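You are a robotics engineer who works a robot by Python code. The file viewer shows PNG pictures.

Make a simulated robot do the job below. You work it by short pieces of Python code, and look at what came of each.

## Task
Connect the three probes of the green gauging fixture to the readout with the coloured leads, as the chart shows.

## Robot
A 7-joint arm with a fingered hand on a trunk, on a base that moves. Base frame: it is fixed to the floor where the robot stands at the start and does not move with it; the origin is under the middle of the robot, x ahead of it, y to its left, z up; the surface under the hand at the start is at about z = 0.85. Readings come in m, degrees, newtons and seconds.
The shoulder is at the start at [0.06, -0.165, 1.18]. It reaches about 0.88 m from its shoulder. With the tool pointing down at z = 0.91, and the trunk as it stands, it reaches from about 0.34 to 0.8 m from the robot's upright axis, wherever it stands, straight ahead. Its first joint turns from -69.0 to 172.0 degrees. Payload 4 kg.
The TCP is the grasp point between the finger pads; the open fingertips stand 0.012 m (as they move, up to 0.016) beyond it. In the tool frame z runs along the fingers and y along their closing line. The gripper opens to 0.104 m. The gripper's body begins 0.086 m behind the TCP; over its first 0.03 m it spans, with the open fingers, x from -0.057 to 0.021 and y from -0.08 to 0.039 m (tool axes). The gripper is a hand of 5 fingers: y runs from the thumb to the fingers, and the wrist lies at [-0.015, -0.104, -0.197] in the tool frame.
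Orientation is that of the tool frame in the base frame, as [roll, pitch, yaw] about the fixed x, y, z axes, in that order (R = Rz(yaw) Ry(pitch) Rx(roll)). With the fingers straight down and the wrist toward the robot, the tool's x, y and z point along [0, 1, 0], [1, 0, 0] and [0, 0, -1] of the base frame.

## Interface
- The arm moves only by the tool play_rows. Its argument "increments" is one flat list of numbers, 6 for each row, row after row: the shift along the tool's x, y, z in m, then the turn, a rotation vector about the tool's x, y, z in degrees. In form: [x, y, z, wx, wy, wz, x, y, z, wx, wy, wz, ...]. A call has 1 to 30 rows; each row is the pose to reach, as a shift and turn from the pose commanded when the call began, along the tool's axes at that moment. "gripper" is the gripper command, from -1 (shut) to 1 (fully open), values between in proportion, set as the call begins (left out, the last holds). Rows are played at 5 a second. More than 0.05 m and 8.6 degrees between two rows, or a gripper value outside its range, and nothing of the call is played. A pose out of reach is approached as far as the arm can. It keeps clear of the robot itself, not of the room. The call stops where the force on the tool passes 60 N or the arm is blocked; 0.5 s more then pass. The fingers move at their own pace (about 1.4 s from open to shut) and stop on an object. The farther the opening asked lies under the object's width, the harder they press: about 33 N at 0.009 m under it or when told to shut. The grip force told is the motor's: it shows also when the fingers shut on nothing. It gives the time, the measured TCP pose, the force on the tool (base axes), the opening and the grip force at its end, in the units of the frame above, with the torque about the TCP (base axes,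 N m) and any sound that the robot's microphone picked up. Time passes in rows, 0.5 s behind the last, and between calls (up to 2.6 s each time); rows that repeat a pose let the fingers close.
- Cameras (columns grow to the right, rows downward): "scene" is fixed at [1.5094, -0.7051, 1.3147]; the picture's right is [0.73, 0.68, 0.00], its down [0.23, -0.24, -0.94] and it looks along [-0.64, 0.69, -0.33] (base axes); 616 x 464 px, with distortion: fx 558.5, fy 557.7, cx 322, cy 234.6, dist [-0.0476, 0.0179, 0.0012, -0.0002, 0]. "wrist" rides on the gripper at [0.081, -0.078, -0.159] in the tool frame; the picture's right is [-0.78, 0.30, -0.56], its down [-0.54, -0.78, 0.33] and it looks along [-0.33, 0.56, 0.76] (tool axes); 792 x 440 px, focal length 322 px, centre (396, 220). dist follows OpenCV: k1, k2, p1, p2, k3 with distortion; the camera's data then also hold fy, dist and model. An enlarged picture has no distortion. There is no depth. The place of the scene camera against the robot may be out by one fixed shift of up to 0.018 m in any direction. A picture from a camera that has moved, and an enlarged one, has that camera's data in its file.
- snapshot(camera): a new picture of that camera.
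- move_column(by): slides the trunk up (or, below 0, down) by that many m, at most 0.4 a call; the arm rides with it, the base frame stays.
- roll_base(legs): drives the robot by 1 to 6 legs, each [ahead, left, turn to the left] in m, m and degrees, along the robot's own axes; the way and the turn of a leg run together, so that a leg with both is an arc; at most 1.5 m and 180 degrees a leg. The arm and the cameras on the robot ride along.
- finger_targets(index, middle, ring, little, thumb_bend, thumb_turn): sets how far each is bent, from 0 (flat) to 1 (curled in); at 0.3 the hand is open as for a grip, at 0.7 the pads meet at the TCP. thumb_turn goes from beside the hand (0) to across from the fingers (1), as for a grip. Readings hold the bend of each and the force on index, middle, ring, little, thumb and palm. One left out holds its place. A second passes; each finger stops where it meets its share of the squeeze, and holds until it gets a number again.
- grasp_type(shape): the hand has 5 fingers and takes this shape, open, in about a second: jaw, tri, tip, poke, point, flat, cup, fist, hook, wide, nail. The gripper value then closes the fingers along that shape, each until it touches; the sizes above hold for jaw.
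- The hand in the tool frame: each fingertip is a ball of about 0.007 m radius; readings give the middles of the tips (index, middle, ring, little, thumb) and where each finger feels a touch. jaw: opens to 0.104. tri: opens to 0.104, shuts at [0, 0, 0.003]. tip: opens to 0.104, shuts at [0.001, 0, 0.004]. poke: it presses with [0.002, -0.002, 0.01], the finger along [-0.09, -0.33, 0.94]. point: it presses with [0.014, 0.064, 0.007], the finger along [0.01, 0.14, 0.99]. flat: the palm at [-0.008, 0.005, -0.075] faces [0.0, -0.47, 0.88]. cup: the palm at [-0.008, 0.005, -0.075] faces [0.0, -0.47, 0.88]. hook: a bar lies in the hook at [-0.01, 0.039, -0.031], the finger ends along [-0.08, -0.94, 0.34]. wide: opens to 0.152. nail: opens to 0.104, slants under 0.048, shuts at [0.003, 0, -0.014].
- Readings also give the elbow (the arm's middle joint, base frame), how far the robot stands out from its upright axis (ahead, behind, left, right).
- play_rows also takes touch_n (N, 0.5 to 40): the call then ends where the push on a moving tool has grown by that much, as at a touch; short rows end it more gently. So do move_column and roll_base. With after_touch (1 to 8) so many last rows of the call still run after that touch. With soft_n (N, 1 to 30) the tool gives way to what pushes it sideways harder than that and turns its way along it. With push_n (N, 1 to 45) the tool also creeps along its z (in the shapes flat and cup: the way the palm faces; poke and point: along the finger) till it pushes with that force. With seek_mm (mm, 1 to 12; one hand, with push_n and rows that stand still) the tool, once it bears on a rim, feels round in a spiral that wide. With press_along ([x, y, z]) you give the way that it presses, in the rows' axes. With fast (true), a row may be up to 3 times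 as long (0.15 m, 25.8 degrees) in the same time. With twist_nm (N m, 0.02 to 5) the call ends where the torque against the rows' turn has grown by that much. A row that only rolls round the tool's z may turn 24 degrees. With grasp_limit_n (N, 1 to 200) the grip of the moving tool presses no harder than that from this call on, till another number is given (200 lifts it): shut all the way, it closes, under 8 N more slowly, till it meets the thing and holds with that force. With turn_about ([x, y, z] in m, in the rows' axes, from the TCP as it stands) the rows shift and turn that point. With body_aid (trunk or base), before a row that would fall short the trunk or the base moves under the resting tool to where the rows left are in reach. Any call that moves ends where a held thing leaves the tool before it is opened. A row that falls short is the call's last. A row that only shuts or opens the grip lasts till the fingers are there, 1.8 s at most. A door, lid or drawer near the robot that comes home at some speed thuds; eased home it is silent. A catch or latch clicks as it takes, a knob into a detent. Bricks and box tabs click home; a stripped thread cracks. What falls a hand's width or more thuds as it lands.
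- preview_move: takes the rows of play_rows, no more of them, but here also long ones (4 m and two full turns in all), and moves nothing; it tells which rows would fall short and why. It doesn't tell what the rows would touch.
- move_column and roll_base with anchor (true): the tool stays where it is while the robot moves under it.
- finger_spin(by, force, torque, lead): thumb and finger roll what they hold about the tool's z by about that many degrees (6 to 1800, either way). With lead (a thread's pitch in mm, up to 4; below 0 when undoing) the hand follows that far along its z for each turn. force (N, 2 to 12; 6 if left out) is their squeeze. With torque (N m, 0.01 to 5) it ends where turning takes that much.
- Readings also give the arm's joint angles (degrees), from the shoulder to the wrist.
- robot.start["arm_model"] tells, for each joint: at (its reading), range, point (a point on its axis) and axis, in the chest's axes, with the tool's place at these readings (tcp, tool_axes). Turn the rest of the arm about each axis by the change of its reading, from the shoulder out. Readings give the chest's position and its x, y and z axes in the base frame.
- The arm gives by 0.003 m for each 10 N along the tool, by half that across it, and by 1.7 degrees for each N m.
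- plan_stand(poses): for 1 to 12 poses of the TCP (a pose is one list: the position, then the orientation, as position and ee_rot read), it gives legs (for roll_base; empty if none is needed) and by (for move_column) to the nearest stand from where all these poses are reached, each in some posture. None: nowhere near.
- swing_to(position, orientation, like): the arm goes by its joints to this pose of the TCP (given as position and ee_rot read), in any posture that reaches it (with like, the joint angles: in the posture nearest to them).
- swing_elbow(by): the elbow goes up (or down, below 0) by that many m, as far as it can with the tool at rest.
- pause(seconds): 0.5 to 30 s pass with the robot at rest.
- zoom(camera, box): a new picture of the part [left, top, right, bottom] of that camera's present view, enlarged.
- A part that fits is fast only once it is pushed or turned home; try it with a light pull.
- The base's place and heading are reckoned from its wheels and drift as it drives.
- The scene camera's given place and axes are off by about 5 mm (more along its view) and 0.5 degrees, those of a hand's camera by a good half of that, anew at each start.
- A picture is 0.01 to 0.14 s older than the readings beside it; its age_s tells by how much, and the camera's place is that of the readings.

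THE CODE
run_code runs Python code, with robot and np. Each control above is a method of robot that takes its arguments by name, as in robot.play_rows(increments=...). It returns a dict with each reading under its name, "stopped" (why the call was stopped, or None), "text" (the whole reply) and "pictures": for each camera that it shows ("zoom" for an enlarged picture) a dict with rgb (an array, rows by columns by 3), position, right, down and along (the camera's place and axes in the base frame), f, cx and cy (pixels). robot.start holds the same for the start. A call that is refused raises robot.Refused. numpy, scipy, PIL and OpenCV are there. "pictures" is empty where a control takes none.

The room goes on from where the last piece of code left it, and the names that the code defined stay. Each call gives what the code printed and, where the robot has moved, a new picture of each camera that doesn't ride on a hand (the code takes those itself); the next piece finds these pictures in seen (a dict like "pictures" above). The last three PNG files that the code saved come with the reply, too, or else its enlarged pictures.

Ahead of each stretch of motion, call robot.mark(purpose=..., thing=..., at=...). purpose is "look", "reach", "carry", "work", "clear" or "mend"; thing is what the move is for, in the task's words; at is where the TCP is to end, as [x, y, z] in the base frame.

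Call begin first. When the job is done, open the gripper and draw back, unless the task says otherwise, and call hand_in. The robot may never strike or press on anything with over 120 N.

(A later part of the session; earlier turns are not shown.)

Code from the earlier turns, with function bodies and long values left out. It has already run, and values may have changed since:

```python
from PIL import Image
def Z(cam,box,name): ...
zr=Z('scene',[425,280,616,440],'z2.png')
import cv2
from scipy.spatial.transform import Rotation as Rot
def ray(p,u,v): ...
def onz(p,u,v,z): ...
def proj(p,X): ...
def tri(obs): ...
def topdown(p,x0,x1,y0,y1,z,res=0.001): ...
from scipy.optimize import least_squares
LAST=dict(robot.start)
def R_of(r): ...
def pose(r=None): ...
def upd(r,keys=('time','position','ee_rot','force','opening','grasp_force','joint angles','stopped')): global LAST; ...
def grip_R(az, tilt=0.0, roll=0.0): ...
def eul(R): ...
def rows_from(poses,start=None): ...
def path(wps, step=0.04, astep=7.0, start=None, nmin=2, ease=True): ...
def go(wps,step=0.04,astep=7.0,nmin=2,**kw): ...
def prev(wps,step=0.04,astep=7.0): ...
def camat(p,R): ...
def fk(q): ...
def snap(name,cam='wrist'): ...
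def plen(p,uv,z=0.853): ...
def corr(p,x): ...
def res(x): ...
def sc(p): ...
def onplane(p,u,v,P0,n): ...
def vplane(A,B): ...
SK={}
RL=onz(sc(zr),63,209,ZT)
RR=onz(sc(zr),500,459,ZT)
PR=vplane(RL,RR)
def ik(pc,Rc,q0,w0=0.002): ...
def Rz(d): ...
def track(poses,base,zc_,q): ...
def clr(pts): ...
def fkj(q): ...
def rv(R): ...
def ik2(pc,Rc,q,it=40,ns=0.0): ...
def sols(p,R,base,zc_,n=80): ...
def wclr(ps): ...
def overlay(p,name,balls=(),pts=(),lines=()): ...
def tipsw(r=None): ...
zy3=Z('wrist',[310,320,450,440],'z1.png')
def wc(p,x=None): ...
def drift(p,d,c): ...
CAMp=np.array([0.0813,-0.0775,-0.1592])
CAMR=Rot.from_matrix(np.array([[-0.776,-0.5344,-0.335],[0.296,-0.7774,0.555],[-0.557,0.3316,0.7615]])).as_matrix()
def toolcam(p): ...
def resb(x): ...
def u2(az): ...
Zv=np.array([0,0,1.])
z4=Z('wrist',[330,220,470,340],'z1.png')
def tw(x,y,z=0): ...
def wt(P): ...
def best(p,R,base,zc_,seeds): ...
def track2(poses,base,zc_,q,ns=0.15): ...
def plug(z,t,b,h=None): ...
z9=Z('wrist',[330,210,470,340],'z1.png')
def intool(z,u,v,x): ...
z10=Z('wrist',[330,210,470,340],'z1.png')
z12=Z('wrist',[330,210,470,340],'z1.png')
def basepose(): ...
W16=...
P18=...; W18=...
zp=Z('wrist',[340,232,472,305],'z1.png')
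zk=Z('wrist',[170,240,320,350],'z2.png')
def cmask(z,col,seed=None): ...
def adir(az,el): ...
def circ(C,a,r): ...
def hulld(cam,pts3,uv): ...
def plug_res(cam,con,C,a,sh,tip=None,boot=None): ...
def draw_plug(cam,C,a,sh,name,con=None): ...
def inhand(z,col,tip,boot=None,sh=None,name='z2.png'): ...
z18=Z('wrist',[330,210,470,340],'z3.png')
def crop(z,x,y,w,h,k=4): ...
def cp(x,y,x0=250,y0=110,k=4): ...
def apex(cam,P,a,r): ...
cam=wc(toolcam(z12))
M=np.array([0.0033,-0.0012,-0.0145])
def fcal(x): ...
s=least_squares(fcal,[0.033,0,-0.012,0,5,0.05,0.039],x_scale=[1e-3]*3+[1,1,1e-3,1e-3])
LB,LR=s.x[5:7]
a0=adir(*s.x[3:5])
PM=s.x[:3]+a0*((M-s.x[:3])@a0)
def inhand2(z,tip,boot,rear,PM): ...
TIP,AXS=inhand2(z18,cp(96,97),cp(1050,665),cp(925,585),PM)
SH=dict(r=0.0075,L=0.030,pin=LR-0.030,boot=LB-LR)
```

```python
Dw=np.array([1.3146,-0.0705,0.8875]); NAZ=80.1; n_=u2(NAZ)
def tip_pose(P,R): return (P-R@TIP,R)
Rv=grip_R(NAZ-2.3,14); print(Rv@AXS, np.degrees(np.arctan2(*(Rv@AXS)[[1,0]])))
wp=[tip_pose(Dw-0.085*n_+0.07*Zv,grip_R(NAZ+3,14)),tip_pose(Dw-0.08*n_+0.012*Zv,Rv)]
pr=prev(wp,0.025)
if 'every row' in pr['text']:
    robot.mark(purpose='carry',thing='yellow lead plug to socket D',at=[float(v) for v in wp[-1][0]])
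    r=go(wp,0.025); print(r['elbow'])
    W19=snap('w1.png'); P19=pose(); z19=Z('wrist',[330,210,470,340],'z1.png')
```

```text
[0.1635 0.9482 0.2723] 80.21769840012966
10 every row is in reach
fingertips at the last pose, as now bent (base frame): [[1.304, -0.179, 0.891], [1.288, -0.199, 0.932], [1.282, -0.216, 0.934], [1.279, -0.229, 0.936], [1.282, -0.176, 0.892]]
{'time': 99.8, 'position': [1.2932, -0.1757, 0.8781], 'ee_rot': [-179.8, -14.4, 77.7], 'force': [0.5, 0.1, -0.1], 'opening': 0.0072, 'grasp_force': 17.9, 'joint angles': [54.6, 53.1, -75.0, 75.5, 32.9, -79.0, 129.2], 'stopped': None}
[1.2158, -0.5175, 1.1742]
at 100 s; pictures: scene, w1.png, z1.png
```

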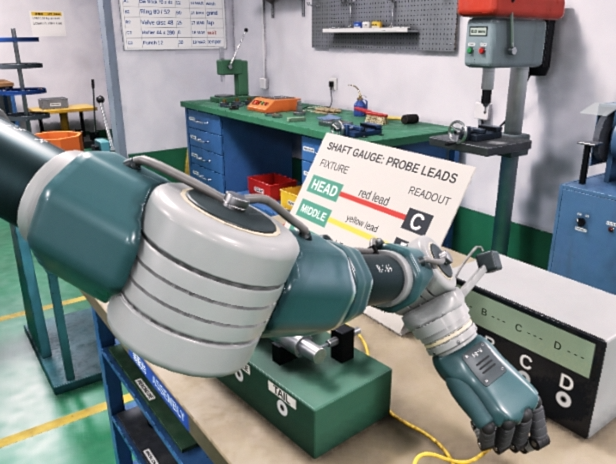

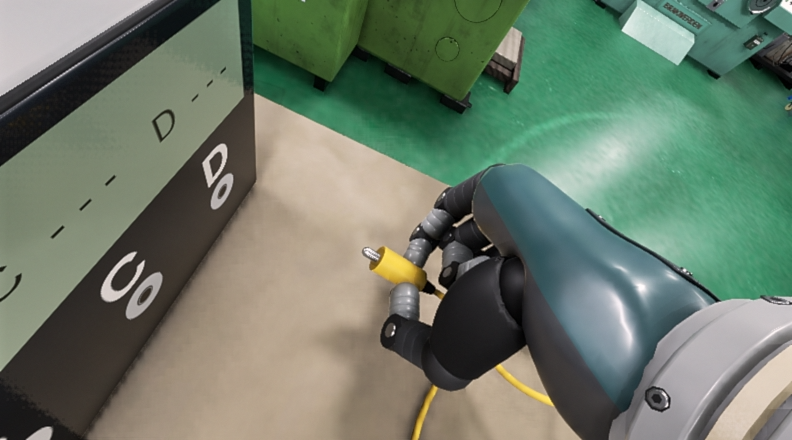

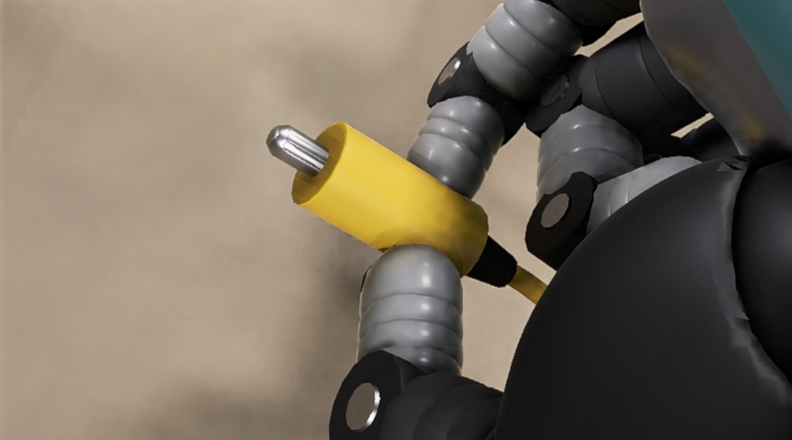

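```python
zD=Z('wrist',[160,150,292,223],'z1.png')
zC=Z('wrist',[85,260,217,333],'z2.png')
def ring(z,seed,thr=None):
    g=cv2.GaussianBlur(z['rgb'],(3,3),0).min(2)
    t=thr or 140
    m=(g>t).astype(np.uint8); n,lab=cv2.connectedComponents(m)
    k=lab[int(seed[1]),int(seed[0])]
    c=max(cv2.findContours((lab==k).astype(np.uint8),cv2.RETR_EXTERNAL,cv2.CHAIN_APPROX_NONE)[0],key=len)
    return cv2.fitEllipse(c),c[:,0,:].astype(float)
Image.fromarray(crop(z19,250,110,300,190)).save('z3.png')
```

```text
at 100 s; pictures: z1.png, z2.png, z3.png
```

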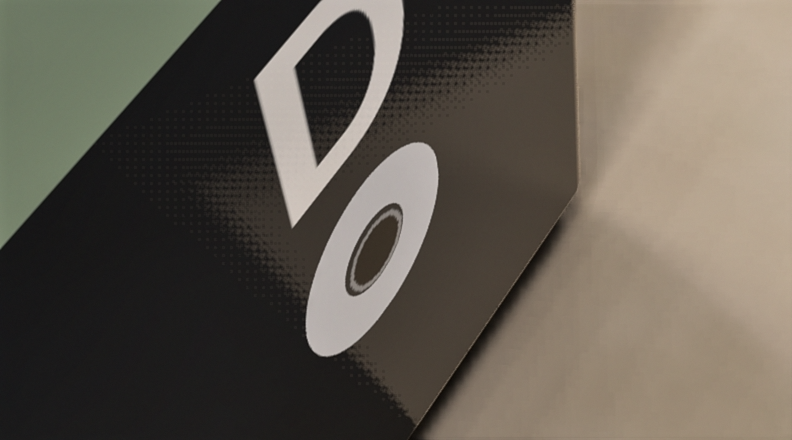

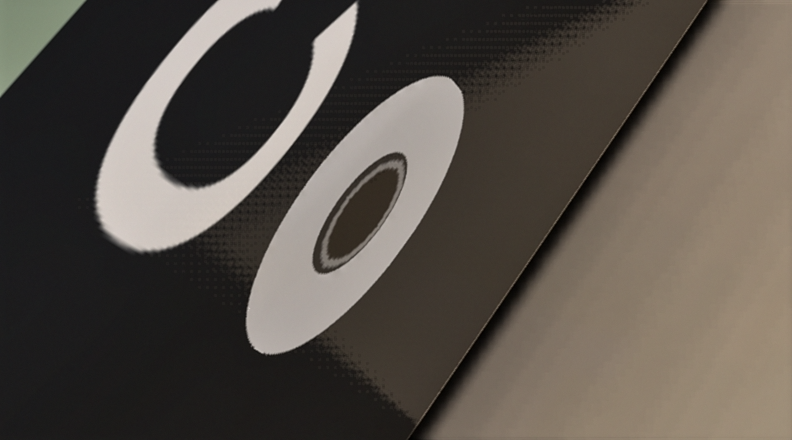

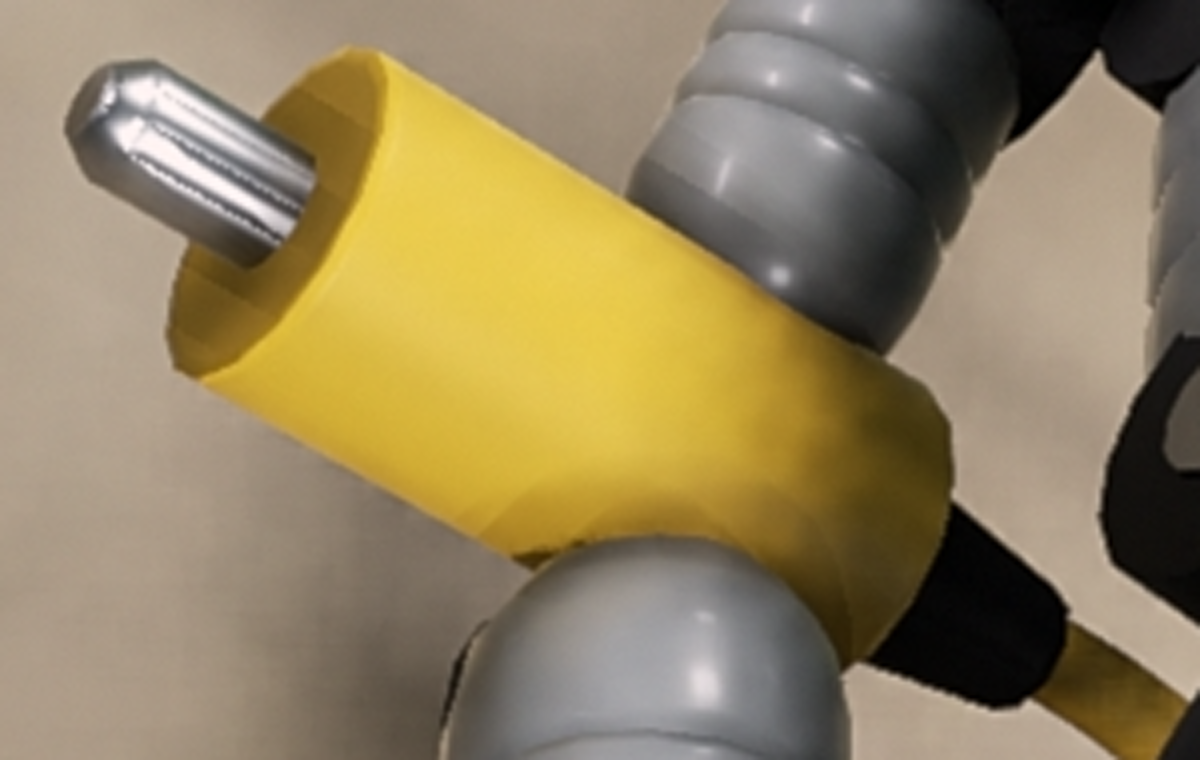

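```python
TIP,AXS=inhand2(z19,cp(88,105),cp(1053,668),cp(925,582),PM)
print(tri([(wc(zD),375,248.5),(wc(zk),429.5,171)]),tri([(wc(zC),361,212),(wc(zk),229,374)]))
for h in (0.886,0.888,0.890,0.892):
    D_=onz(wc(zD),375,248.5,h);C_=onz(wc(zC),361,212,h); print(h,D_,C_,np.linalg.norm(D_-C_),np.degrees(np.arctan2(*(D_-C_)[[1,0]])))
for zb_ in (0.850,0.852):
    E1=onz(wc(zD),560,213,zb_);E2=onz(wc(zC),410,437,zb_); Pl=vplane(E2,E1); print(zb_,E1,E2,Pl[1],onplane(wc(zD),375,248.5,*Pl),onplane(wc(zC),361,212,*Pl))
p,R=pose(); print(R.T@(W19['position']-p), np.degrees(rv(CAMR.T@R.T@np.stack([W19['right'],W19['down'],W19['along']],1))))
p,R=P18; print(R.T@(W18['position']-p), np.degrees(rv(CAMR.T@R.T@np.stack([W18['right'],W18['down'],W18['along']],1))))
```

```text
tip [ 0.0344 -0.0019 -0.0149] yaw,el [-2.3331 -0.6959] [-0.2 -0.4  0.   0.2 -0.5  0.4 -1.2 -0.1  1.5]
(array([ 1.3129, -0.0714,  0.8942]), [np.float64(0.00029525202452546605), np.float64(0.00029525202452548535)]) (array([ 1.2563, -0.0623,  0.8965]), [np.float64(0.00011804024467607176), np.float64(0.00011804024467611818)])
0.886 [ 1.3173 -0.0687  0.886 ] [ 1.2584 -0.0587  0.886 ] 0.05976906424946244 -9.66662400996738
0.888 [ 1.3162 -0.0693  0.888 ] [ 1.258  -0.0594  0.888 ] 0.05904491219116466 -9.666624009967375
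0.89 [ 1.3151 -0.0699  0.89  ] [ 1.2576 -0.0601  0.89  ] 0.0583207601328671 -9.666624009967359
0.892 [ 1.314  -0.0705  0.892 ] [ 1.2572 -0.0608  0.892 ] 0.057596608074569317 -9.666624009967364
0.85 [ 1.3477 -0.0739  0.85  ] [ 1.2483 -0.0573  0.85  ] [0.1654 0.9862 0.    ] [ 1.3171 -0.0688  0.8864] [ 1.2583 -0.0589  0.8868]
0.852 [ 1.3465 -0.0744  0.852 ] [ 1.2481 -0.0579  0.852 ] [0.1654 0.9862 0.    ] [ 1.3162 -0.0693  0.888 ] [ 1.2579 -0.0595  0.8884]
[ 0.0811 -0.0785 -0.1587] [ 0.1296 -0.0558 -0.0307]
[ 0.0801 -0.0804 -0.1604] [ 0.0122 -0.1257  0.0445]
at 100 s; pictures: none, as the robot has not moved
```

```python
def campose(W):
    C=np.stack([W['right'],W['down'],W['along']],1); R=Rot.from_matrix(C@CAMR.T).as_matrix(); return W['position']-R@CAMp,R
K3=('time','position','ee_rot','force','mean force','ft_torque','opening','finger forces','fingertips','touch','sound','stopped')
def tipnow(Sw,n_,W=None):
    W=W or robot.snapshot(camera='wrist')['pictures']['wrist']
    p,R=campose(W); d=p+R@TIP-Sw; lat=np.cross(n_,Zv)
    print('tip: in %.1f right %.1f up %.1f mm'%(d@n_*1e3,d@lat*1e3,d[2]*1e3),'axis az %.1f el %.1f'%(np.degrees(np.arctan2(*(R@AXS)[[1,0]])),np.degrees(np.arcsin((R@AXS)[2])))); return p,R
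Dw=np.array([1.3157,-0.0696,0.889]); NAZ=80.35; n_=u2(NAZ)
Ri=grip_R(NAZ-2.3,1.5); st=campose(W19)
ps=path([tip_pose(Dw-0.03*n_+0.001*Zv,grip_R(NAZ-2.3,4)),tip_pose(Dw-0.008*n_,Ri)],0.014,start=st)
robot.mark(purpose='work',thing='yellow lead plug into socket D',at=[float(v) for v in tip_pose(Dw+0.009*n_,Ri)[0]])
r=upd(robot.play_rows(increments=rows_from(ps,st)),K3)
st=tipnow(Dw,n_)
```

```text
{'time': 101.7, 'position': [1.3102, -0.1127, 0.8716], 'ee_rot': [-180.0, -1.4, 78.2], 'force': [0.1, -0.1, 0.0], 'mean force': None, 'ft_torque': [0.01, 0.04, 0.02], 'opening': 0.0072, 'finger forces': [15.5, 0.0, 0.0, 0.0, 15.5, 0.0], 'fingertips': [[0.0042, 0.0091, -0.0141], [-0.0079, -0.002, -0.0592], [-0.0249, -0.0038, -0.0663], [-0.0372, -0.0056, -0.0717], [0.0027, -0.0136, -0.0145]], 'touch': [[0.004, 0.0053, -0.014], None, None, None, [0.0033, -0.008, -0.0147]], 'sound': None, 'stopped': None}
tip: in -9.1 right 1.2 up -1.6 mm axis az 80.4 el 2.1
at 102 s; pictures: scene
```

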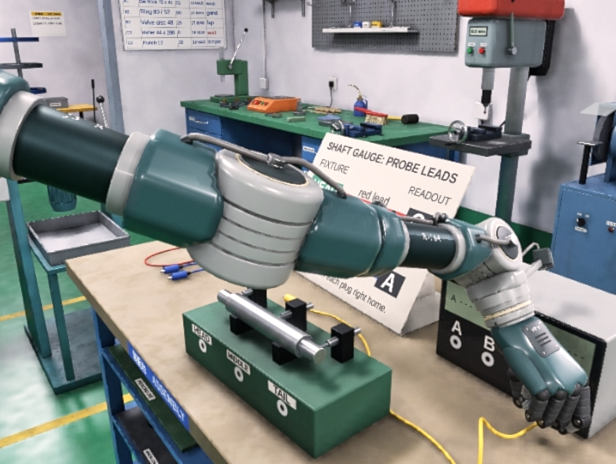

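```python
def advance(Sw,n_,st,depths,off=(0,0),**kw):
    lat=np.cross(n_,Zv); R=st[1]
    ps=[tip_pose(Sw+d*n_+off[0]*lat+off[1]*Zv,R) for d in depths]
    r=upd(robot.play_rows(increments=rows_from(ps,st),**kw),K3)
    extra=[l for l in r['text'].split('\n') if any(k in l for k in('sound','click','heard','microphone','sank','sink'))]
    if extra: print(extra)
    return r
r=advance(Dw,n_,st,[-0.005,-0.003,-0.0015,0,0.0015,0.003,0.0045,0.006,0.0075,0.009],touch_n=3)
st=tipnow(Dw,n_)
zs=Z('scene',[480,360,616,462],'z1.png')
```

```text
{'time': 103.4, 'position': [1.3122, -0.1045, 0.8726], 'ee_rot': [-180.0, -1.4, 78.1], 'force': [-0.9, -1.8, -0.4], 'mean force': None, 'ft_torque': [0.03, 0.01, 0.01], 'opening': 0.0071, 'finger forces': [15.9, 0.0, 0.1, 0.0, 15.6, 0.1], 'fingertips': [[0.0042, 0.0091, -0.0141], [-0.0079, -0.002, -0.0592], [-0.0249, -0.0038, -0.0663], [-0.0372, -0.0056, -0.0717], [0.0022, -0.0132, -0.0153]], 'touch': [[0.0034, 0.006, -0.0148], None, None, None, [0.0028, -0.0083, -0.0148]], 'sound': None, 'stopped': "stopped in row 6: the force on the tool changed by as much as was asked; the commanded pose now lies on the row's line, as far along as the tool got"}
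tip: in -0.1 right 0.6 up 1.1 mm axis az 80.5 el 2.2
at 103 s; pictures: scene, z1.png
```

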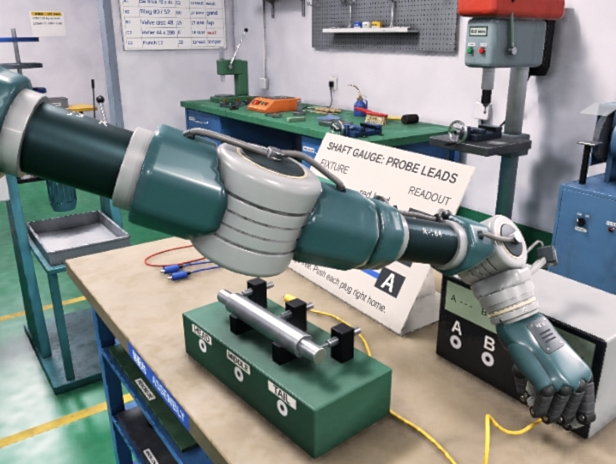

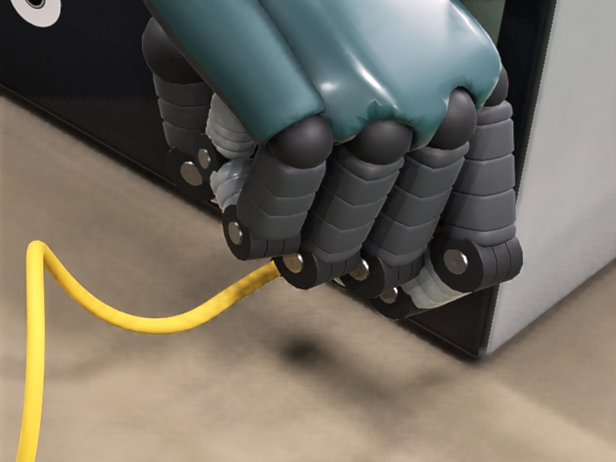

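```python
pa=[float(v) for v in st[1].T@n_]
r=upd(robot.play_rows(increments=[0]*6*5,push_n=12,seek_mm=4,press_along=pa),K3); print(r['text'])
st=tipnow(Dw,n_)
zs=Z('scene',[480,360,616,462],'z1.png'); W20=snap('w1.png')
```

```text
{'time': 120.2, 'position': [1.3095, -0.1032, 0.8691], 'ee_rot': [-180.0, -5.2, 78.2], 'force': [-1.4, -5.4, -0.4], 'mean force': [-0.61, -5.39, -0.19], 'ft_torque': [0.12, 0.01, 0.01], 'opening': 0.0076, 'finger forces': [16.8, 0.0, 0.1, 0.0, 17.0, 0.1], 'fingertips': [[0.0051, 0.0085, -0.0141], [-0.0079, -0.002, -0.0592], [-0.0249, -0.0038, -0.0663], [-0.0372, -0.0056, -0.0717], [0.0056, -0.0127, -0.0154]], 'touch': [[0.0062, 0.0066, -0.014], None, None, None, [0.0047, -0.0088, -0.0142]], 'sound': None, 'stopped': None}
time: 120.2
position: [1.3095, -0.1032, 0.8691]
ee_rot: [-180.0, -5.2, 78.2]
force: [-1.4, -5.4, -0.4]
mean force: [-0.61, -5.39, -0.19]
ft_torque: [0.12, 0.01, 0.01]
opening: 0.0076
grasp_force: 18.5
shape: nail
bend: [0.75, 1.0, 1.0, 1.0, 0.5, 1.0]
finger forces: [16.8, 0.0, 0.1, 0.0, 17.0, 0.1]
fingertips: [[0.0051, 0.0085, -0.0141], [-0.0079, -0.002, -0.0592], [-0.0249, -0.0038, -0.0663], [-0.0372, -0.0056, -0.0717], [0.0056, -0.0127, -0.0154]]
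touch: [[0.0062, 0.0066, -0.014], -, -, -, [0.0047, -0.0088, -0.0142]]
joint angles: [62.5, 31.7, -71.8, 35.9, 34.7, -74.6, 106.8]
elbow: [1.1356, -0.412, 1.1662]
joints allow a turn about the tool's z of: [10.0, -80.0]
the tool went since the first touch: [-0.0009, 0.0005, -0.0034]
trunk travel left (down, up): [-0.793, 0.117]
robot x, y, heading: [0.7482, -0.6779, 78.8]
stands out: [0.686, 0.24, 0.24, 0.493]
chest position: [0.7572, -0.673, 1.2975]
chest axes: [[0.1902, 0.9818, -0.0022], [-0.9817, 0.1902, 0.003], [0.0034, 0.0016, 1.0]]
tip: in -0.8 right -1.6 up -3.2 mm axis az 80.6 el 6.0
at 120 s; pictures: scene, z1.png, w1.png
```

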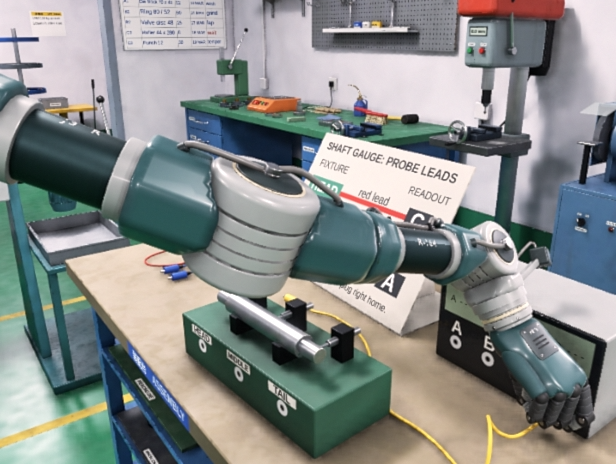

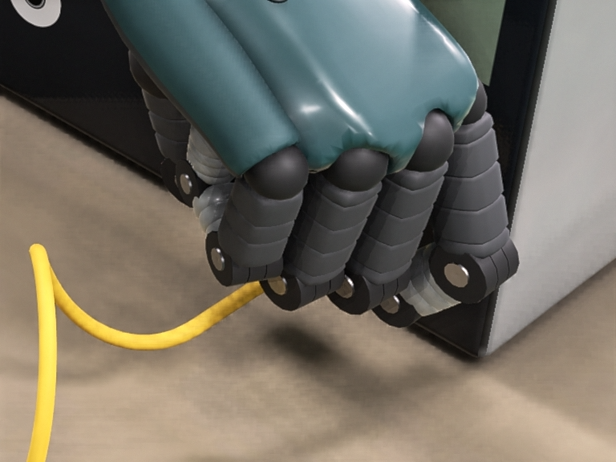

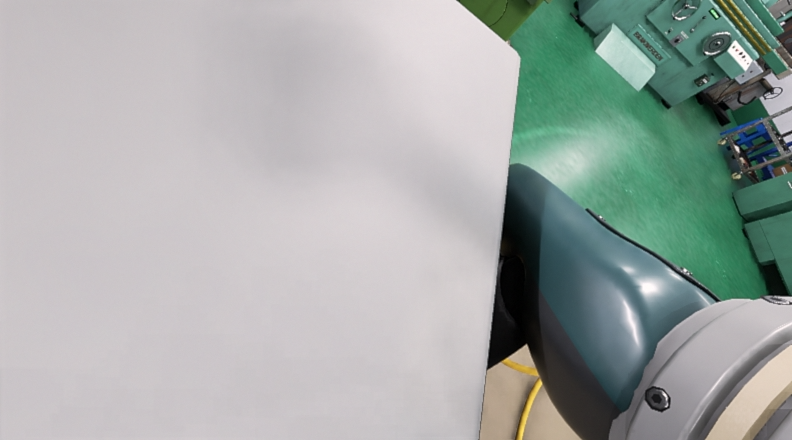

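```python
ps=path([(st[0]-0.012*n_+0.002*Zv,st[1]),tip_pose(Dw-0.03*n_+0.002*Zv,grip_R(NAZ-2.3,22))],0.01,4,start=st)
robot.mark(purpose='mend',thing='yellow lead plug at socket D',at=[float(v) for v in ps[-1][0]])
r=upd(robot.play_rows(increments=rows_from(ps,st)),K3)
W21=snap('w1.png'); z21=Z('wrist',[330,210,470,340],'z1.png'); st=tipnow(Dw,n_,W21)
Image.fromarray(crop(z21,250,110,300,190)).save('z3.png')
```

```text
{'time': 122.7, 'position': [1.3088, -0.1253, 0.8651], 'ee_rot': [-179.7, -21.9, 77.9], 'force': [-0.4, 0.5, -0.9], 'mean force': None, 'ft_torque': [0.02, -0.01, -0.02], 'opening': 0.0076, 'finger forces': [16.2, 0.1, 0.0, 0.0, 16.3, 0.0], 'fingertips': [[0.0051, 0.0085, -0.0141], [-0.0079, -0.002, -0.0592], [-0.0249, -0.0038, -0.0663], [-0.0372, -0.0056, -0.0717], [0.0052, -0.0139, -0.0152]], 'touch': [[0.0066, 0.0059, -0.0137], None, None, None, [0.0056, -0.0092, -0.0149]], 'sound': None, 'stopped': None}
tip: in -28.7 right -0.0 up 2.6 mm axis az 80.3 el 22.7
at 123 s; pictures: scene, w1.png, z1.png, z3.png
```

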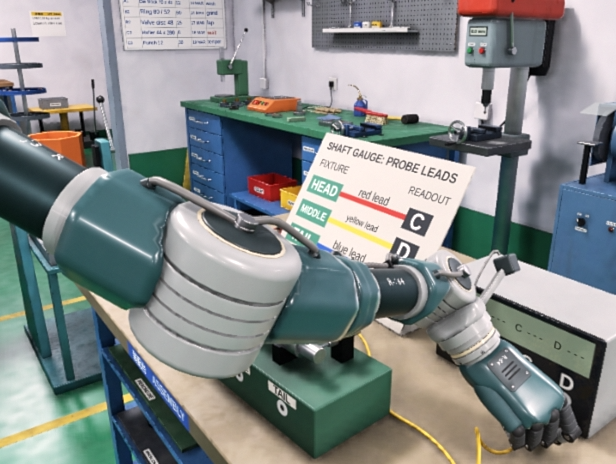

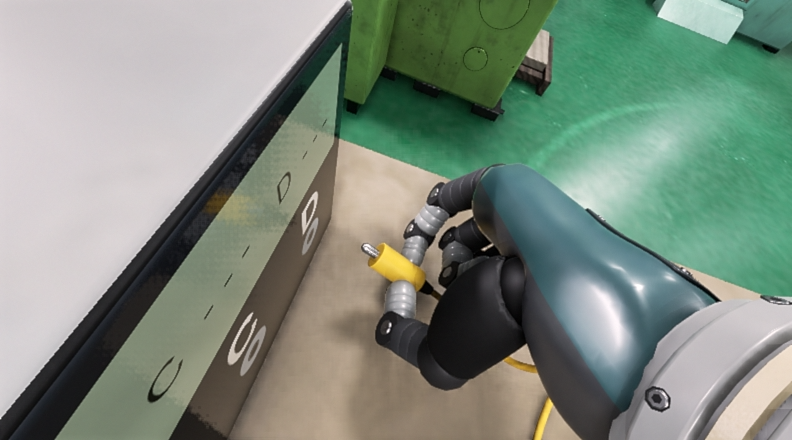

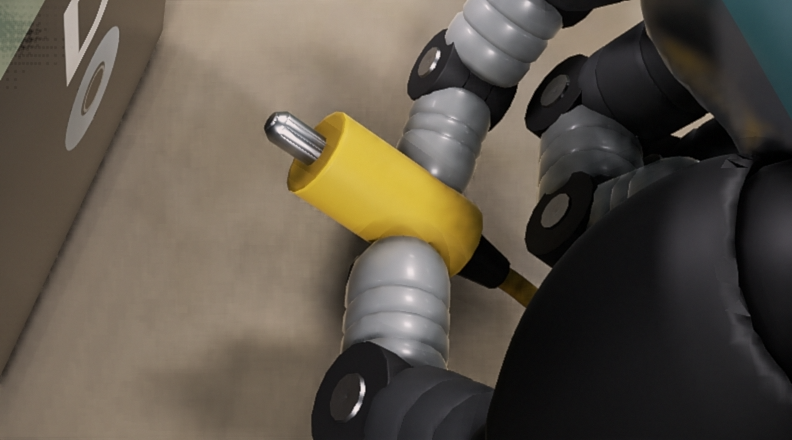

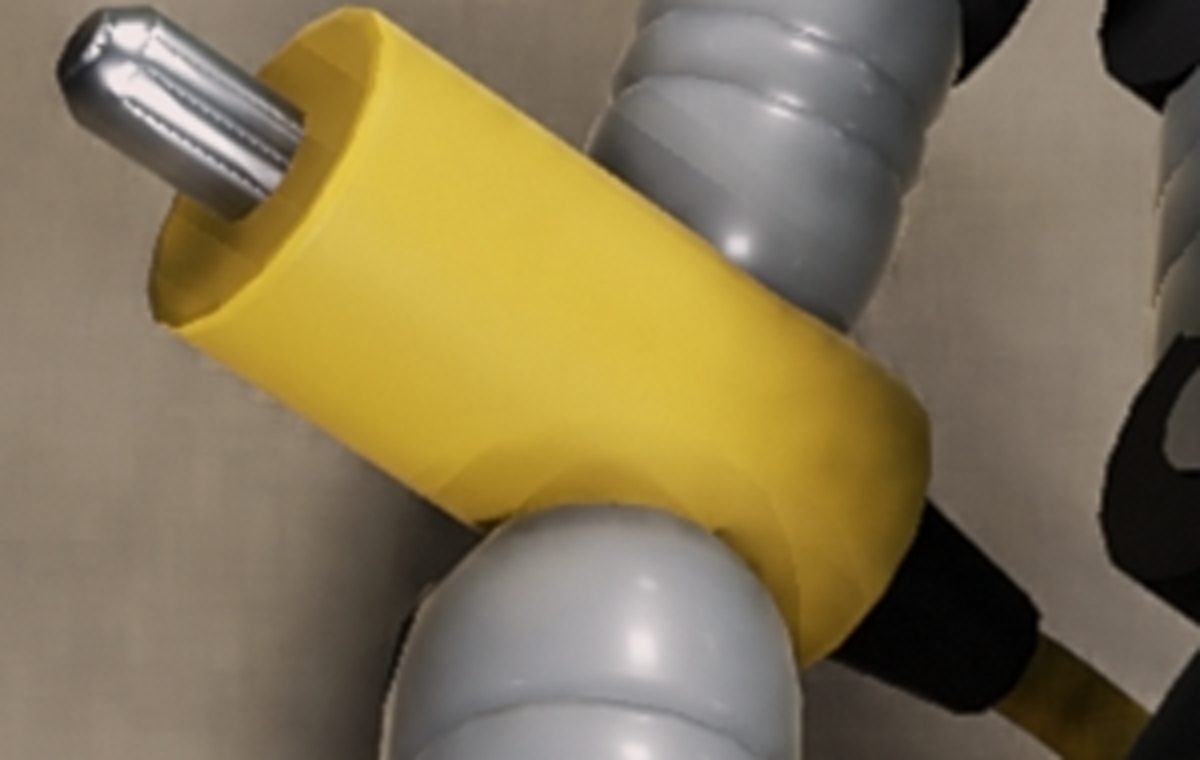

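```python
PM2=np.array([0.0057,-0.0012,-0.0146])
TIP,AXS=inhand2(z21,cp(80,50),cp(1022,670),cp(897,580),PM2)
zC2=Z('wrist',[190,320,322,393],'z2.png')
zD2=Z('wrist',[250,200,382,273],'z1.png')
print(proj(wc(zD2),Dw),proj(wc(zC2),Dw-0.0584*np.cross(n_,Zv)))
```

```text
tip [ 0.0358 -0.0005 -0.0157] yaw,el [ 0.2898 -1.6879] [-0.  -0.1  0.  -0.9  0.4  0.4 -0.6 -0.5  0.9]
[[363.9566 203.8855]] [[388.2546 160.9138]]
at 123 s; pictures: z2.png, z1.png
```

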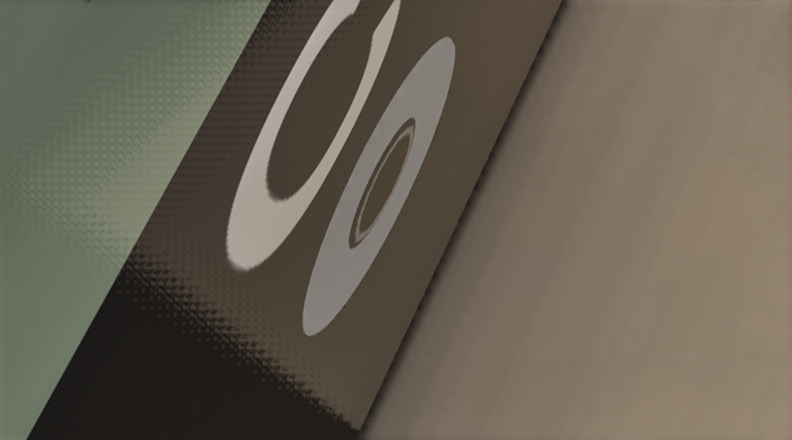

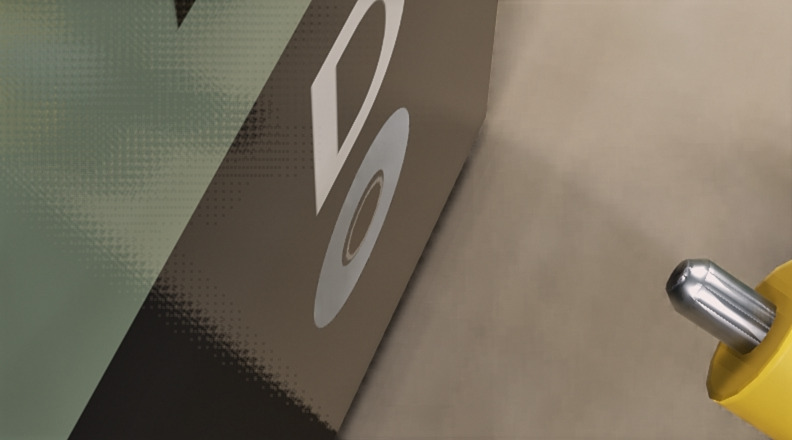

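```python
zA1=Z('wrist',[280,0,412,73],'z1.png')
zA2=Z('wrist',[270,110,402,183],'z2.png')
Image.fromarray(np.hstack([crop(W20,480,30,70,60,6),crop(W18,245,185,70,60,6),crop(W16,245,195,70,60,6)])).save('z3.png')
```

```text
at 123 s; pictures: z1.png, z2.png, z3.png
```

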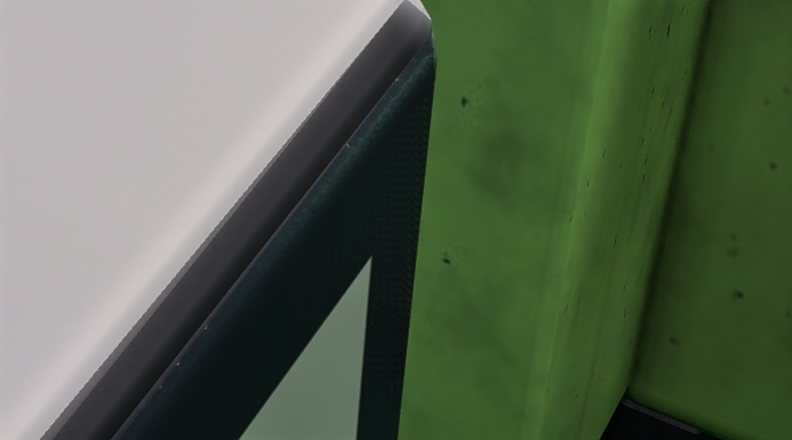

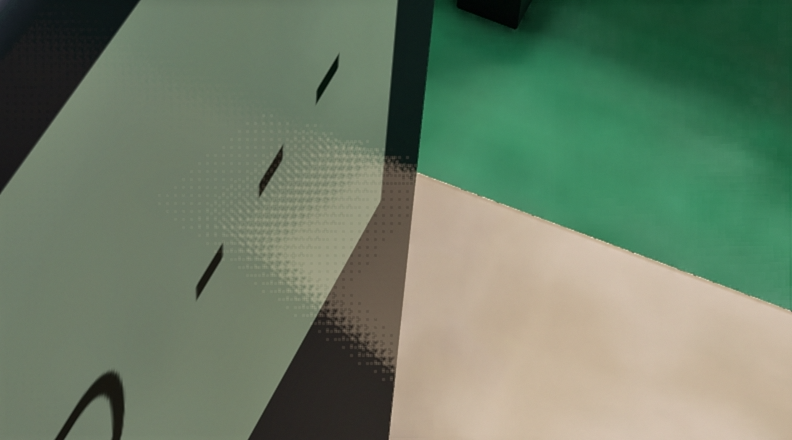

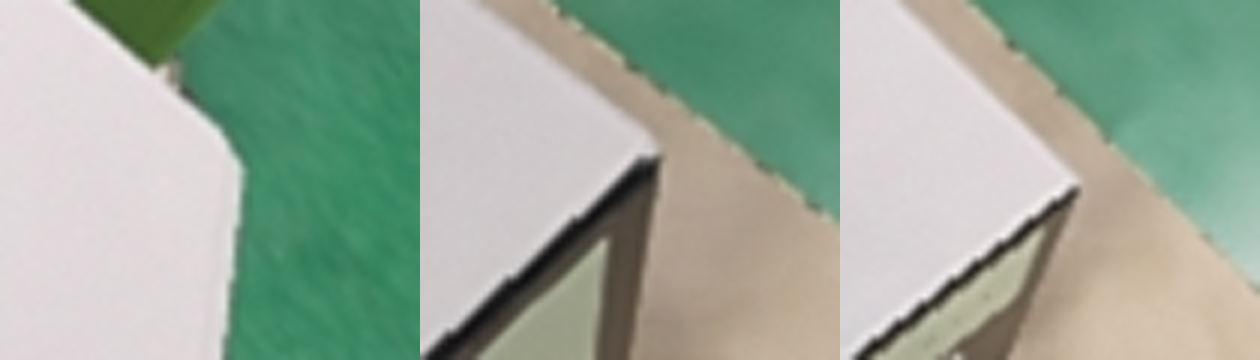

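```python
eR=(RR-RL)/np.linalg.norm(RR-RL)
def lay(u,v):
    X=onplane(sc(zr),u,v,*PR)-SK['D']; return np.array([X@eR,X[2]])
LAY={k:lay(*uv) for k,uv in dict(TR=(522,184),BR=(504,283),d1=(446,205),d2=(465,214),d3=(484,223),C=(314,280),D=(430,342),B=(211,225),A=(119,176)).items()}
print(LAY)
OB=[[(zk,'BR',513,30),(zk,'d1',410,88),(zk,'d2',442,57),(zk,'d3',473,27),(zk,'D',429.5,171),(zk,'C',229,374)],
    [(W19,'BR',244,96),(W19,'d1',195,100),(W19,'d2',209,85),(W19,'d3',223,71),(zD,'D',375,248.5),(zC,'C',361,212)],
    [(zA1,'TR',372,256),(zA2,'BR',381,201),(zA2,'d1',209,271),(zA2,'d2',271,170),(zA2,'d3',327,78),(zD2,'D',364,218),(zC2,'C',383,183)]]
keys=['TR','BR','d1','d2','d3','C']
def fba(x):
    D_=x[:3]; e=u2(x[3]-90); s=x[4]; r=[(s-1)/0.007]
    dl=x[23:].reshape(-1,2); r+=list(dl.ravel()/0.0003)
    for i,ob in enumerate(OB):
        d=x[5+6*i:11+6*i]; r+=list(d[:3]/0.0008)+list(d[3:]/np.radians(0.12))
        for z,k,u,v in ob:
            L=LAY[k]*s+(dl[keys.index(k)] if k in keys else 0)
            X=D_+e*L[0]+Zv*L[1]; r+=list((proj(corr(wc(z),d),X)[0]-[u,v])/(1.2 if z['f']>400 else 0.6))
    return np.array(r)
s=least_squares(fba,np.r_[Dw,80.3,1,np.zeros(18+12)],x_scale='jac'); x=s.x
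print(x[:5],s.cost); print((x[5:23].reshape(3,6)*[1e3,1e3,1e3,57.3,57.3,57.3]).round(2)); print(np.sqrt(np.diag(np.linalg.inv(s.jac.T@s.jac)))[:5])
p,R=pose(); print(campose(W21)[0]-p, campose(W19)[0]-P19[0], campose(W18)[0]-P18[0])
```

```text
{'TR': array([0.0262, 0.0918]), 'BR': array([0.0264, 0.0447]), 'd1': array([-0.003 ,  0.0676]), 'd2': array([0.0056, 0.0674]), 'd3': array([0.014 , 0.0673]), 'C': array([-0.0584,  0.0001]), 'D': array([0., 0.]), 'B': array([-0.1169,  0.0002]), 'A': array([-0.1753,  0.0003])}
[ 1.3147 -0.0694  0.8881 80.2021  0.9942] 31.234361519075605
[[ 0.08  0.4   0.35  0.1  -0.02  0.05]
 [-0.32 -0.33  0.12  0.12  0.28 -0.03]
 [ 0.25 -0.06 -0.46  0.17  0.02 -0.02]]
[0.0007 0.0006 0.0011 0.1251 0.0053]
[-0.0017  0.0014 -0.0002] [-0.0006  0.0004 -0.0005] [-0.0029 -0.0012  0.0007]
at 123 s; pictures: none, as the robot has not moved
```

```python
Dw=x[:3].copy(); NAZ=80.2; n_=u2(NAZ)
st=campose(W21); Ri=grip_R(NAZ+0.3,0)
ps=path([tip_pose(Dw-0.018*n_,grip_R(NAZ,6)),tip_pose(Dw-0.006*n_,Ri)],0.006,3.5,start=st)
robot.mark(purpose='work',thing='yellow lead plug into socket D',at=[float(v) for v in tip_pose(Dw+0.009*n_,Ri)[0]])
r=upd(robot.play_rows(increments=rows_from(ps+ps[-1:],st)),K3); print(r['joint angles'])
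st=tipnow(Dw,n_)
```

```text
{'time': 124.9, 'position': [1.3111, -0.1122, 0.8734], 'ee_rot': [-179.9, 0.4, 80.7], 'force': [0.2, -0.2, 0.1], 'mean force': None, 'ft_torque': [0.03, -0.01, -0.01], 'opening': 0.0076, 'finger forces': [16.1, 0.1, 0.0, 0.0, 16.1, 0.0], 'fingertips': [[0.0051, 0.0085, -0.0141], [-0.0079, -0.002, -0.0592], [-0.0249, -0.0038, -0.0663], [-0.0372, -0.0056, -0.0717], [0.0052, -0.0139, -0.0152]], 'touch': [[0.0062, 0.0063, -0.0132], None, None, None, [0.0062, -0.009, -0.0153]], 'sound': None, 'stopped': None}
[63.4, 30.6, -70.5, 33.3, 34.7, -77.3, 99.6]
tip: in -5.1 right 2.7 up 1.9 mm axis az 80.3 el 1.3
at 125 s; pictures: scene
```

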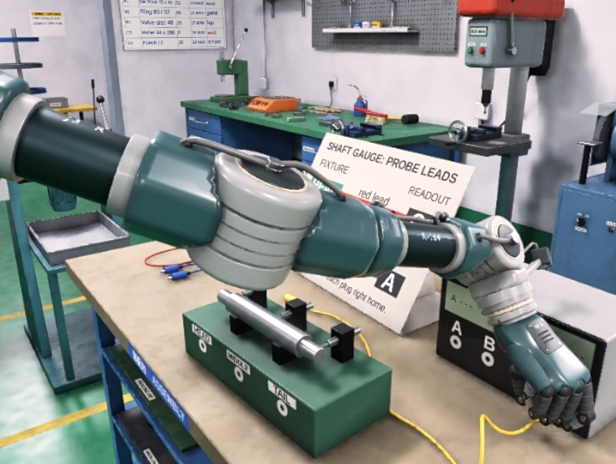

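```python
def tipboth(Sw,n_):
    W=robot.snapshot(camera='wrist')['pictures']['wrist']; lat=np.cross(n_,Zv); out=[]
    for nm,(p,R) in (('cam',campose(W)),('read',pose())):
        d=p+R@TIP-Sw; print(nm,'tip: in %.1f right %.1f up %.1f'%(d@n_*1e3,d@lat*1e3,d[2]*1e3),end=' | '); out.append((p,R))
    print(); return 0.6*out[0][0]+0.4*out[1][0],out[0][1]
st=tipboth(Dw,n_)
r=advance(Dw,n_,st,[-0.004,-0.003,-0.003])
st=tipboth(Dw,n_)
```

```text
cam tip: in -5.1 right 2.7 up 1.9 | read tip: in -6.9 right 2.9 up 0.8 | 
{'time': 126.3, 'position': [1.3067, -0.1084, 0.8719], 'ee_rot': [179.9, 0.2, 80.6], 'force': [-0.4, 1.0, 0.0], 'mean force': None, 'ft_torque': [0.0, 0.01, 0.0], 'opening': 0.0076, 'finger forces': [16.1, 0.2, 0.0, 0.1, 16.1, 0.0], 'fingertips': [[0.0051, 0.0085, -0.0141], [-0.0079, -0.002, -0.0592], [-0.0249, -0.0038, -0.0663], [-0.0372, -0.0056, -0.0717], [0.0052, -0.0139, -0.0152]], 'touch': [[0.0059, 0.0063, -0.0138], None, None, None, [0.0056, -0.0092, -0.0151]], 'sound': None, 'stopped': None}
cam tip: in -1.7 right -1.1 up 0.1 | read tip: in -4.0 right -2.1 up -0.6 |
at 126 s; pictures: scene
```

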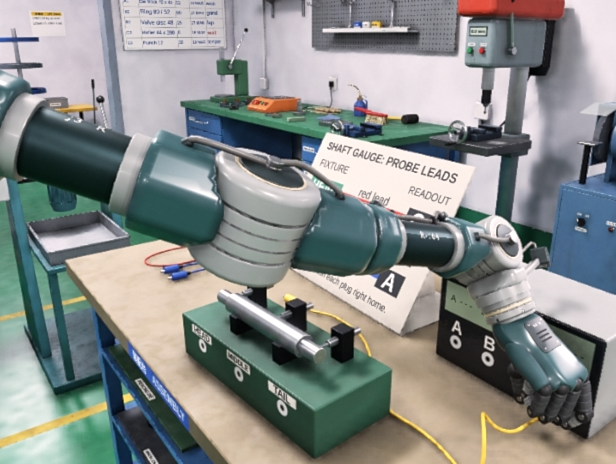

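```python
HIST=[]
def rel(n_,steps,**kw):
    # steps: (in,right,up) in mm from the commanded pose
    R=pose()[1]; lat=np.cross(n_,Zv); inc=[]
    for a,b,c in steps: inc+=list(R.T@(a*n_+b*lat+c*Zv)*1e-3)+[0,0,0]
    r=upd(robot.play_rows(increments=[float(v) for v in inc],**kw),('time','position','ee_rot','force','mean force','ft_torque','finger forces','touch','stopped'))
    known=('time','position','ee_rot','force','mean force','ft_torque','opening','grasp_force','shape','bend','finger','touch','joint','elbow','trunk','robot x','stands','chest','stopped')
    ex=[l for l in r['text'].split('\n') if not l.startswith(known)]
    if ex: print(ex)
    return r
Wa=robot.snapshot(camera='wrist')['pictures']['wrist']; za_=Z('wrist',[460,20,592,93],'z1.png')
r=rel(n_,[(k*1.2,0.7,0) for k in range(1,11)],touch_n=4)
st=tipboth(Dw,n_); zb_=Z('wrist',[460,20,592,93],'z2.png')
```

```text
{'time': 128.1, 'position': [1.3095, -0.1064, 0.8709], 'ee_rot': [179.9, 0.2, 80.5], 'force': [0.2, -1.3, -0.3], 'mean force': None, 'ft_torque': [0.04, 0.01, -0.05], 'finger forces': [16.5, 0.0, 0.1, 0.1, 16.2, 0.0], 'touch': [[0.0061, 0.0067, -0.0142], None, None, None, [0.0053, -0.0095, -0.0154]], 'stopped': "stopped in row 6: the force on the tool changed by as much as was asked; the commanded pose now lies on the row's line, as far along as the tool got"}
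cam tip: in 0.2 right -1.6 up -1.0 | read tip: in -1.5 right 0.4 up -1.6 |
at 128 s; pictures: scene, z1.png, z2.png
```

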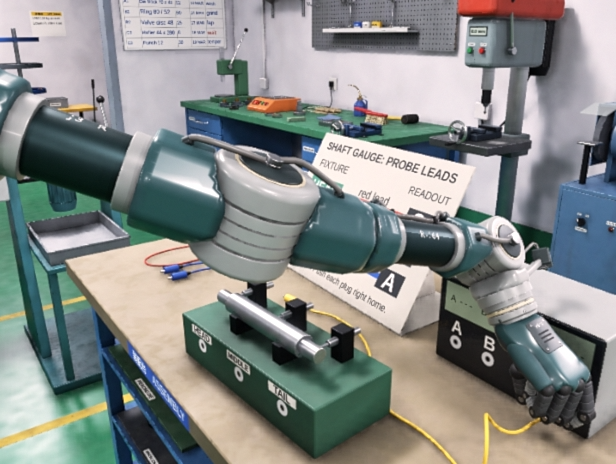

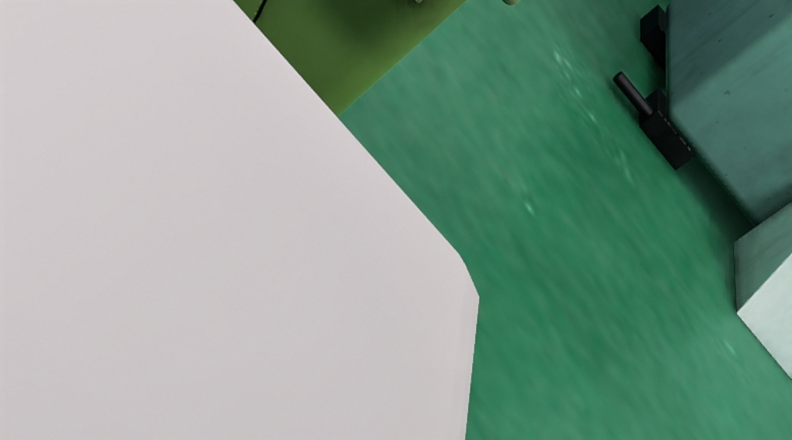

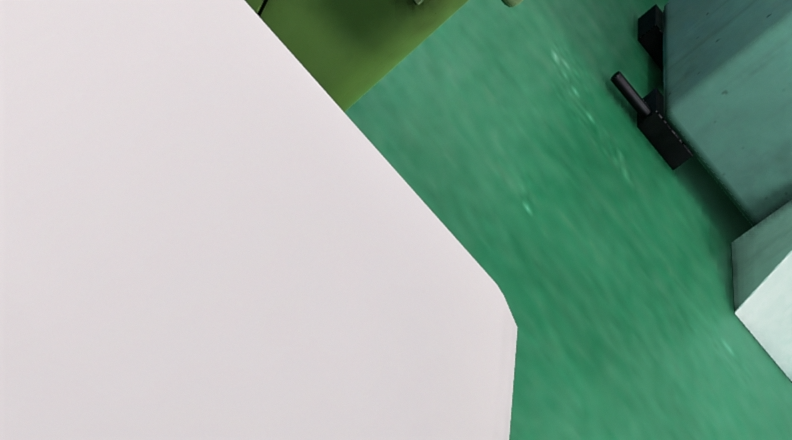

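```python
r=rel(n_,[(k*0.8,0,0) for k in range(1,14)],touch_n=12,grasp_limit_n=25)
print(r['fingertips'])
st=tipboth(Dw,n_); zc_=Z('wrist',[460,20,592,93],'z2.png'); zs=Z('scene',[480,360,616,462],'z1.png')
```

```text
{'time': 130.7, 'position': [1.3123, -0.1026, 0.8716], 'ee_rot': [179.8, 0.3, 80.4], 'force': [-0.2, -8.4, 0.3], 'mean force': None, 'ft_torque': [0.11, 0.0, 0.01], 'finger forces': [23.4, 0.0, 0.0, 0.1, 21.9, 0.1], 'touch': [[0.0037, 0.0064, -0.0141], None, None, None, [0.0029, -0.0073, -0.0143]], 'stopped': "stopped in row 11: the force on the tool changed by as much as was asked; the commanded pose now lies on the row's line, as far along as the tool got"}
[[0.0043, 0.0091, -0.0143], [-0.0079, -0.002, -0.0592], [-0.0249, -0.0038, -0.0663], [-0.0372, -0.0056, -0.0717], [0.0037, -0.013, -0.0162]]
cam tip: in 3.0 right 0.9 up -0.6 | read tip: in 2.7 right 2.6 up -1.0 |
at 131 s; pictures: scene, z2.png, z1.png
```

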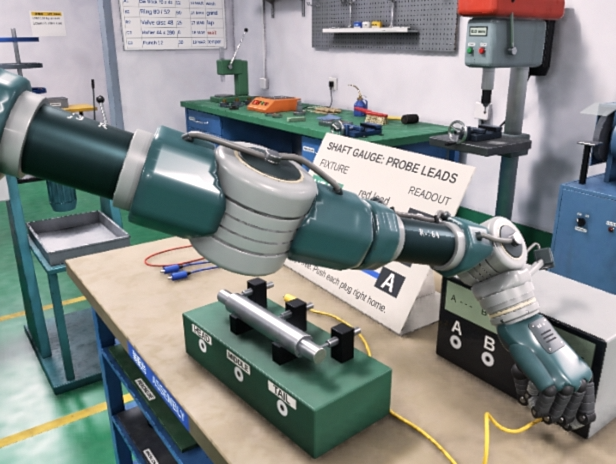

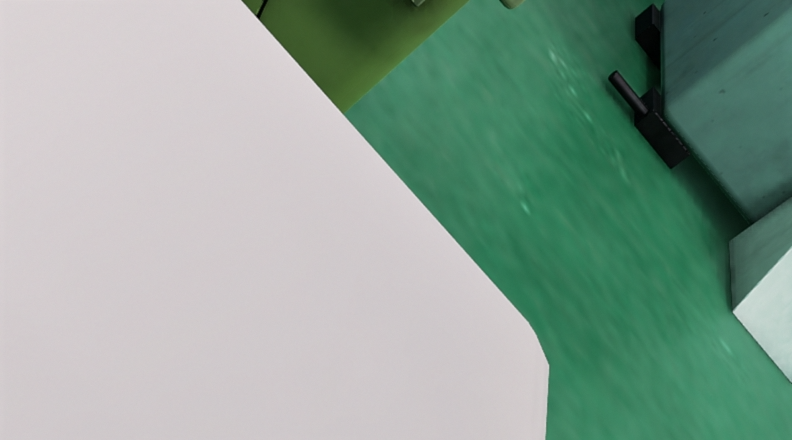

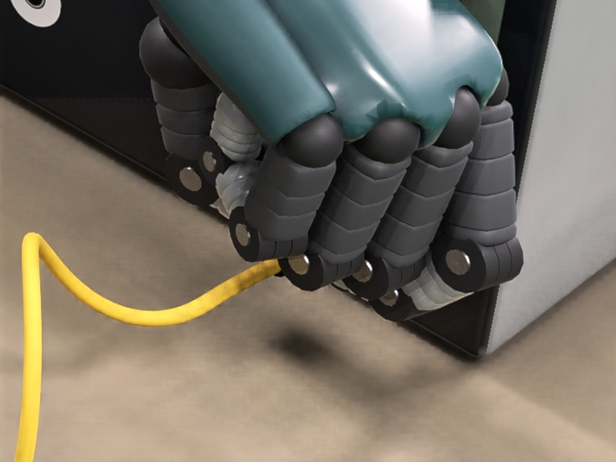

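```python
def sreg(z,name,Sw,naz,az0):
    # scene camera moved into the odometry frame so that the socket's scene estimate lands on Sw
    q=sc(z); B=Rz(naz-az0); q=dict(q); q['position']=B@(q['position']-SK[name])+Sw
    for k in('right','down','along'): q[k]=B@q[k]
    return q
zs=Z('scene',[505,372,608,449],'z1.png')
cam=sreg(zs,'D',Dw,NAZ,79.45); p,R=st
T=p+R@(TIP-[0.0015,0,0]); a=R@AXS
overlay(cam,'z2.png',balls=[(p+R@np.array(t),0.007) for t in LAST['fingertips']],pts=[Dw,T],lines=[circ(T-a*0.0094,a,0.0075),circ(T-a*LR,a,0.0075),circ(T-a*LB,a,0.0028),circ(Dw,n_,0.011)])
Image.open('z2.png').resize((1232,924),Image.BICUBIC).save('z2.png'); Image.open('z1.png').resize((1232,924),Image.BICUBIC).save('z1.png')
```

```text
at 131 s; pictures: z2.png, z1.png
```

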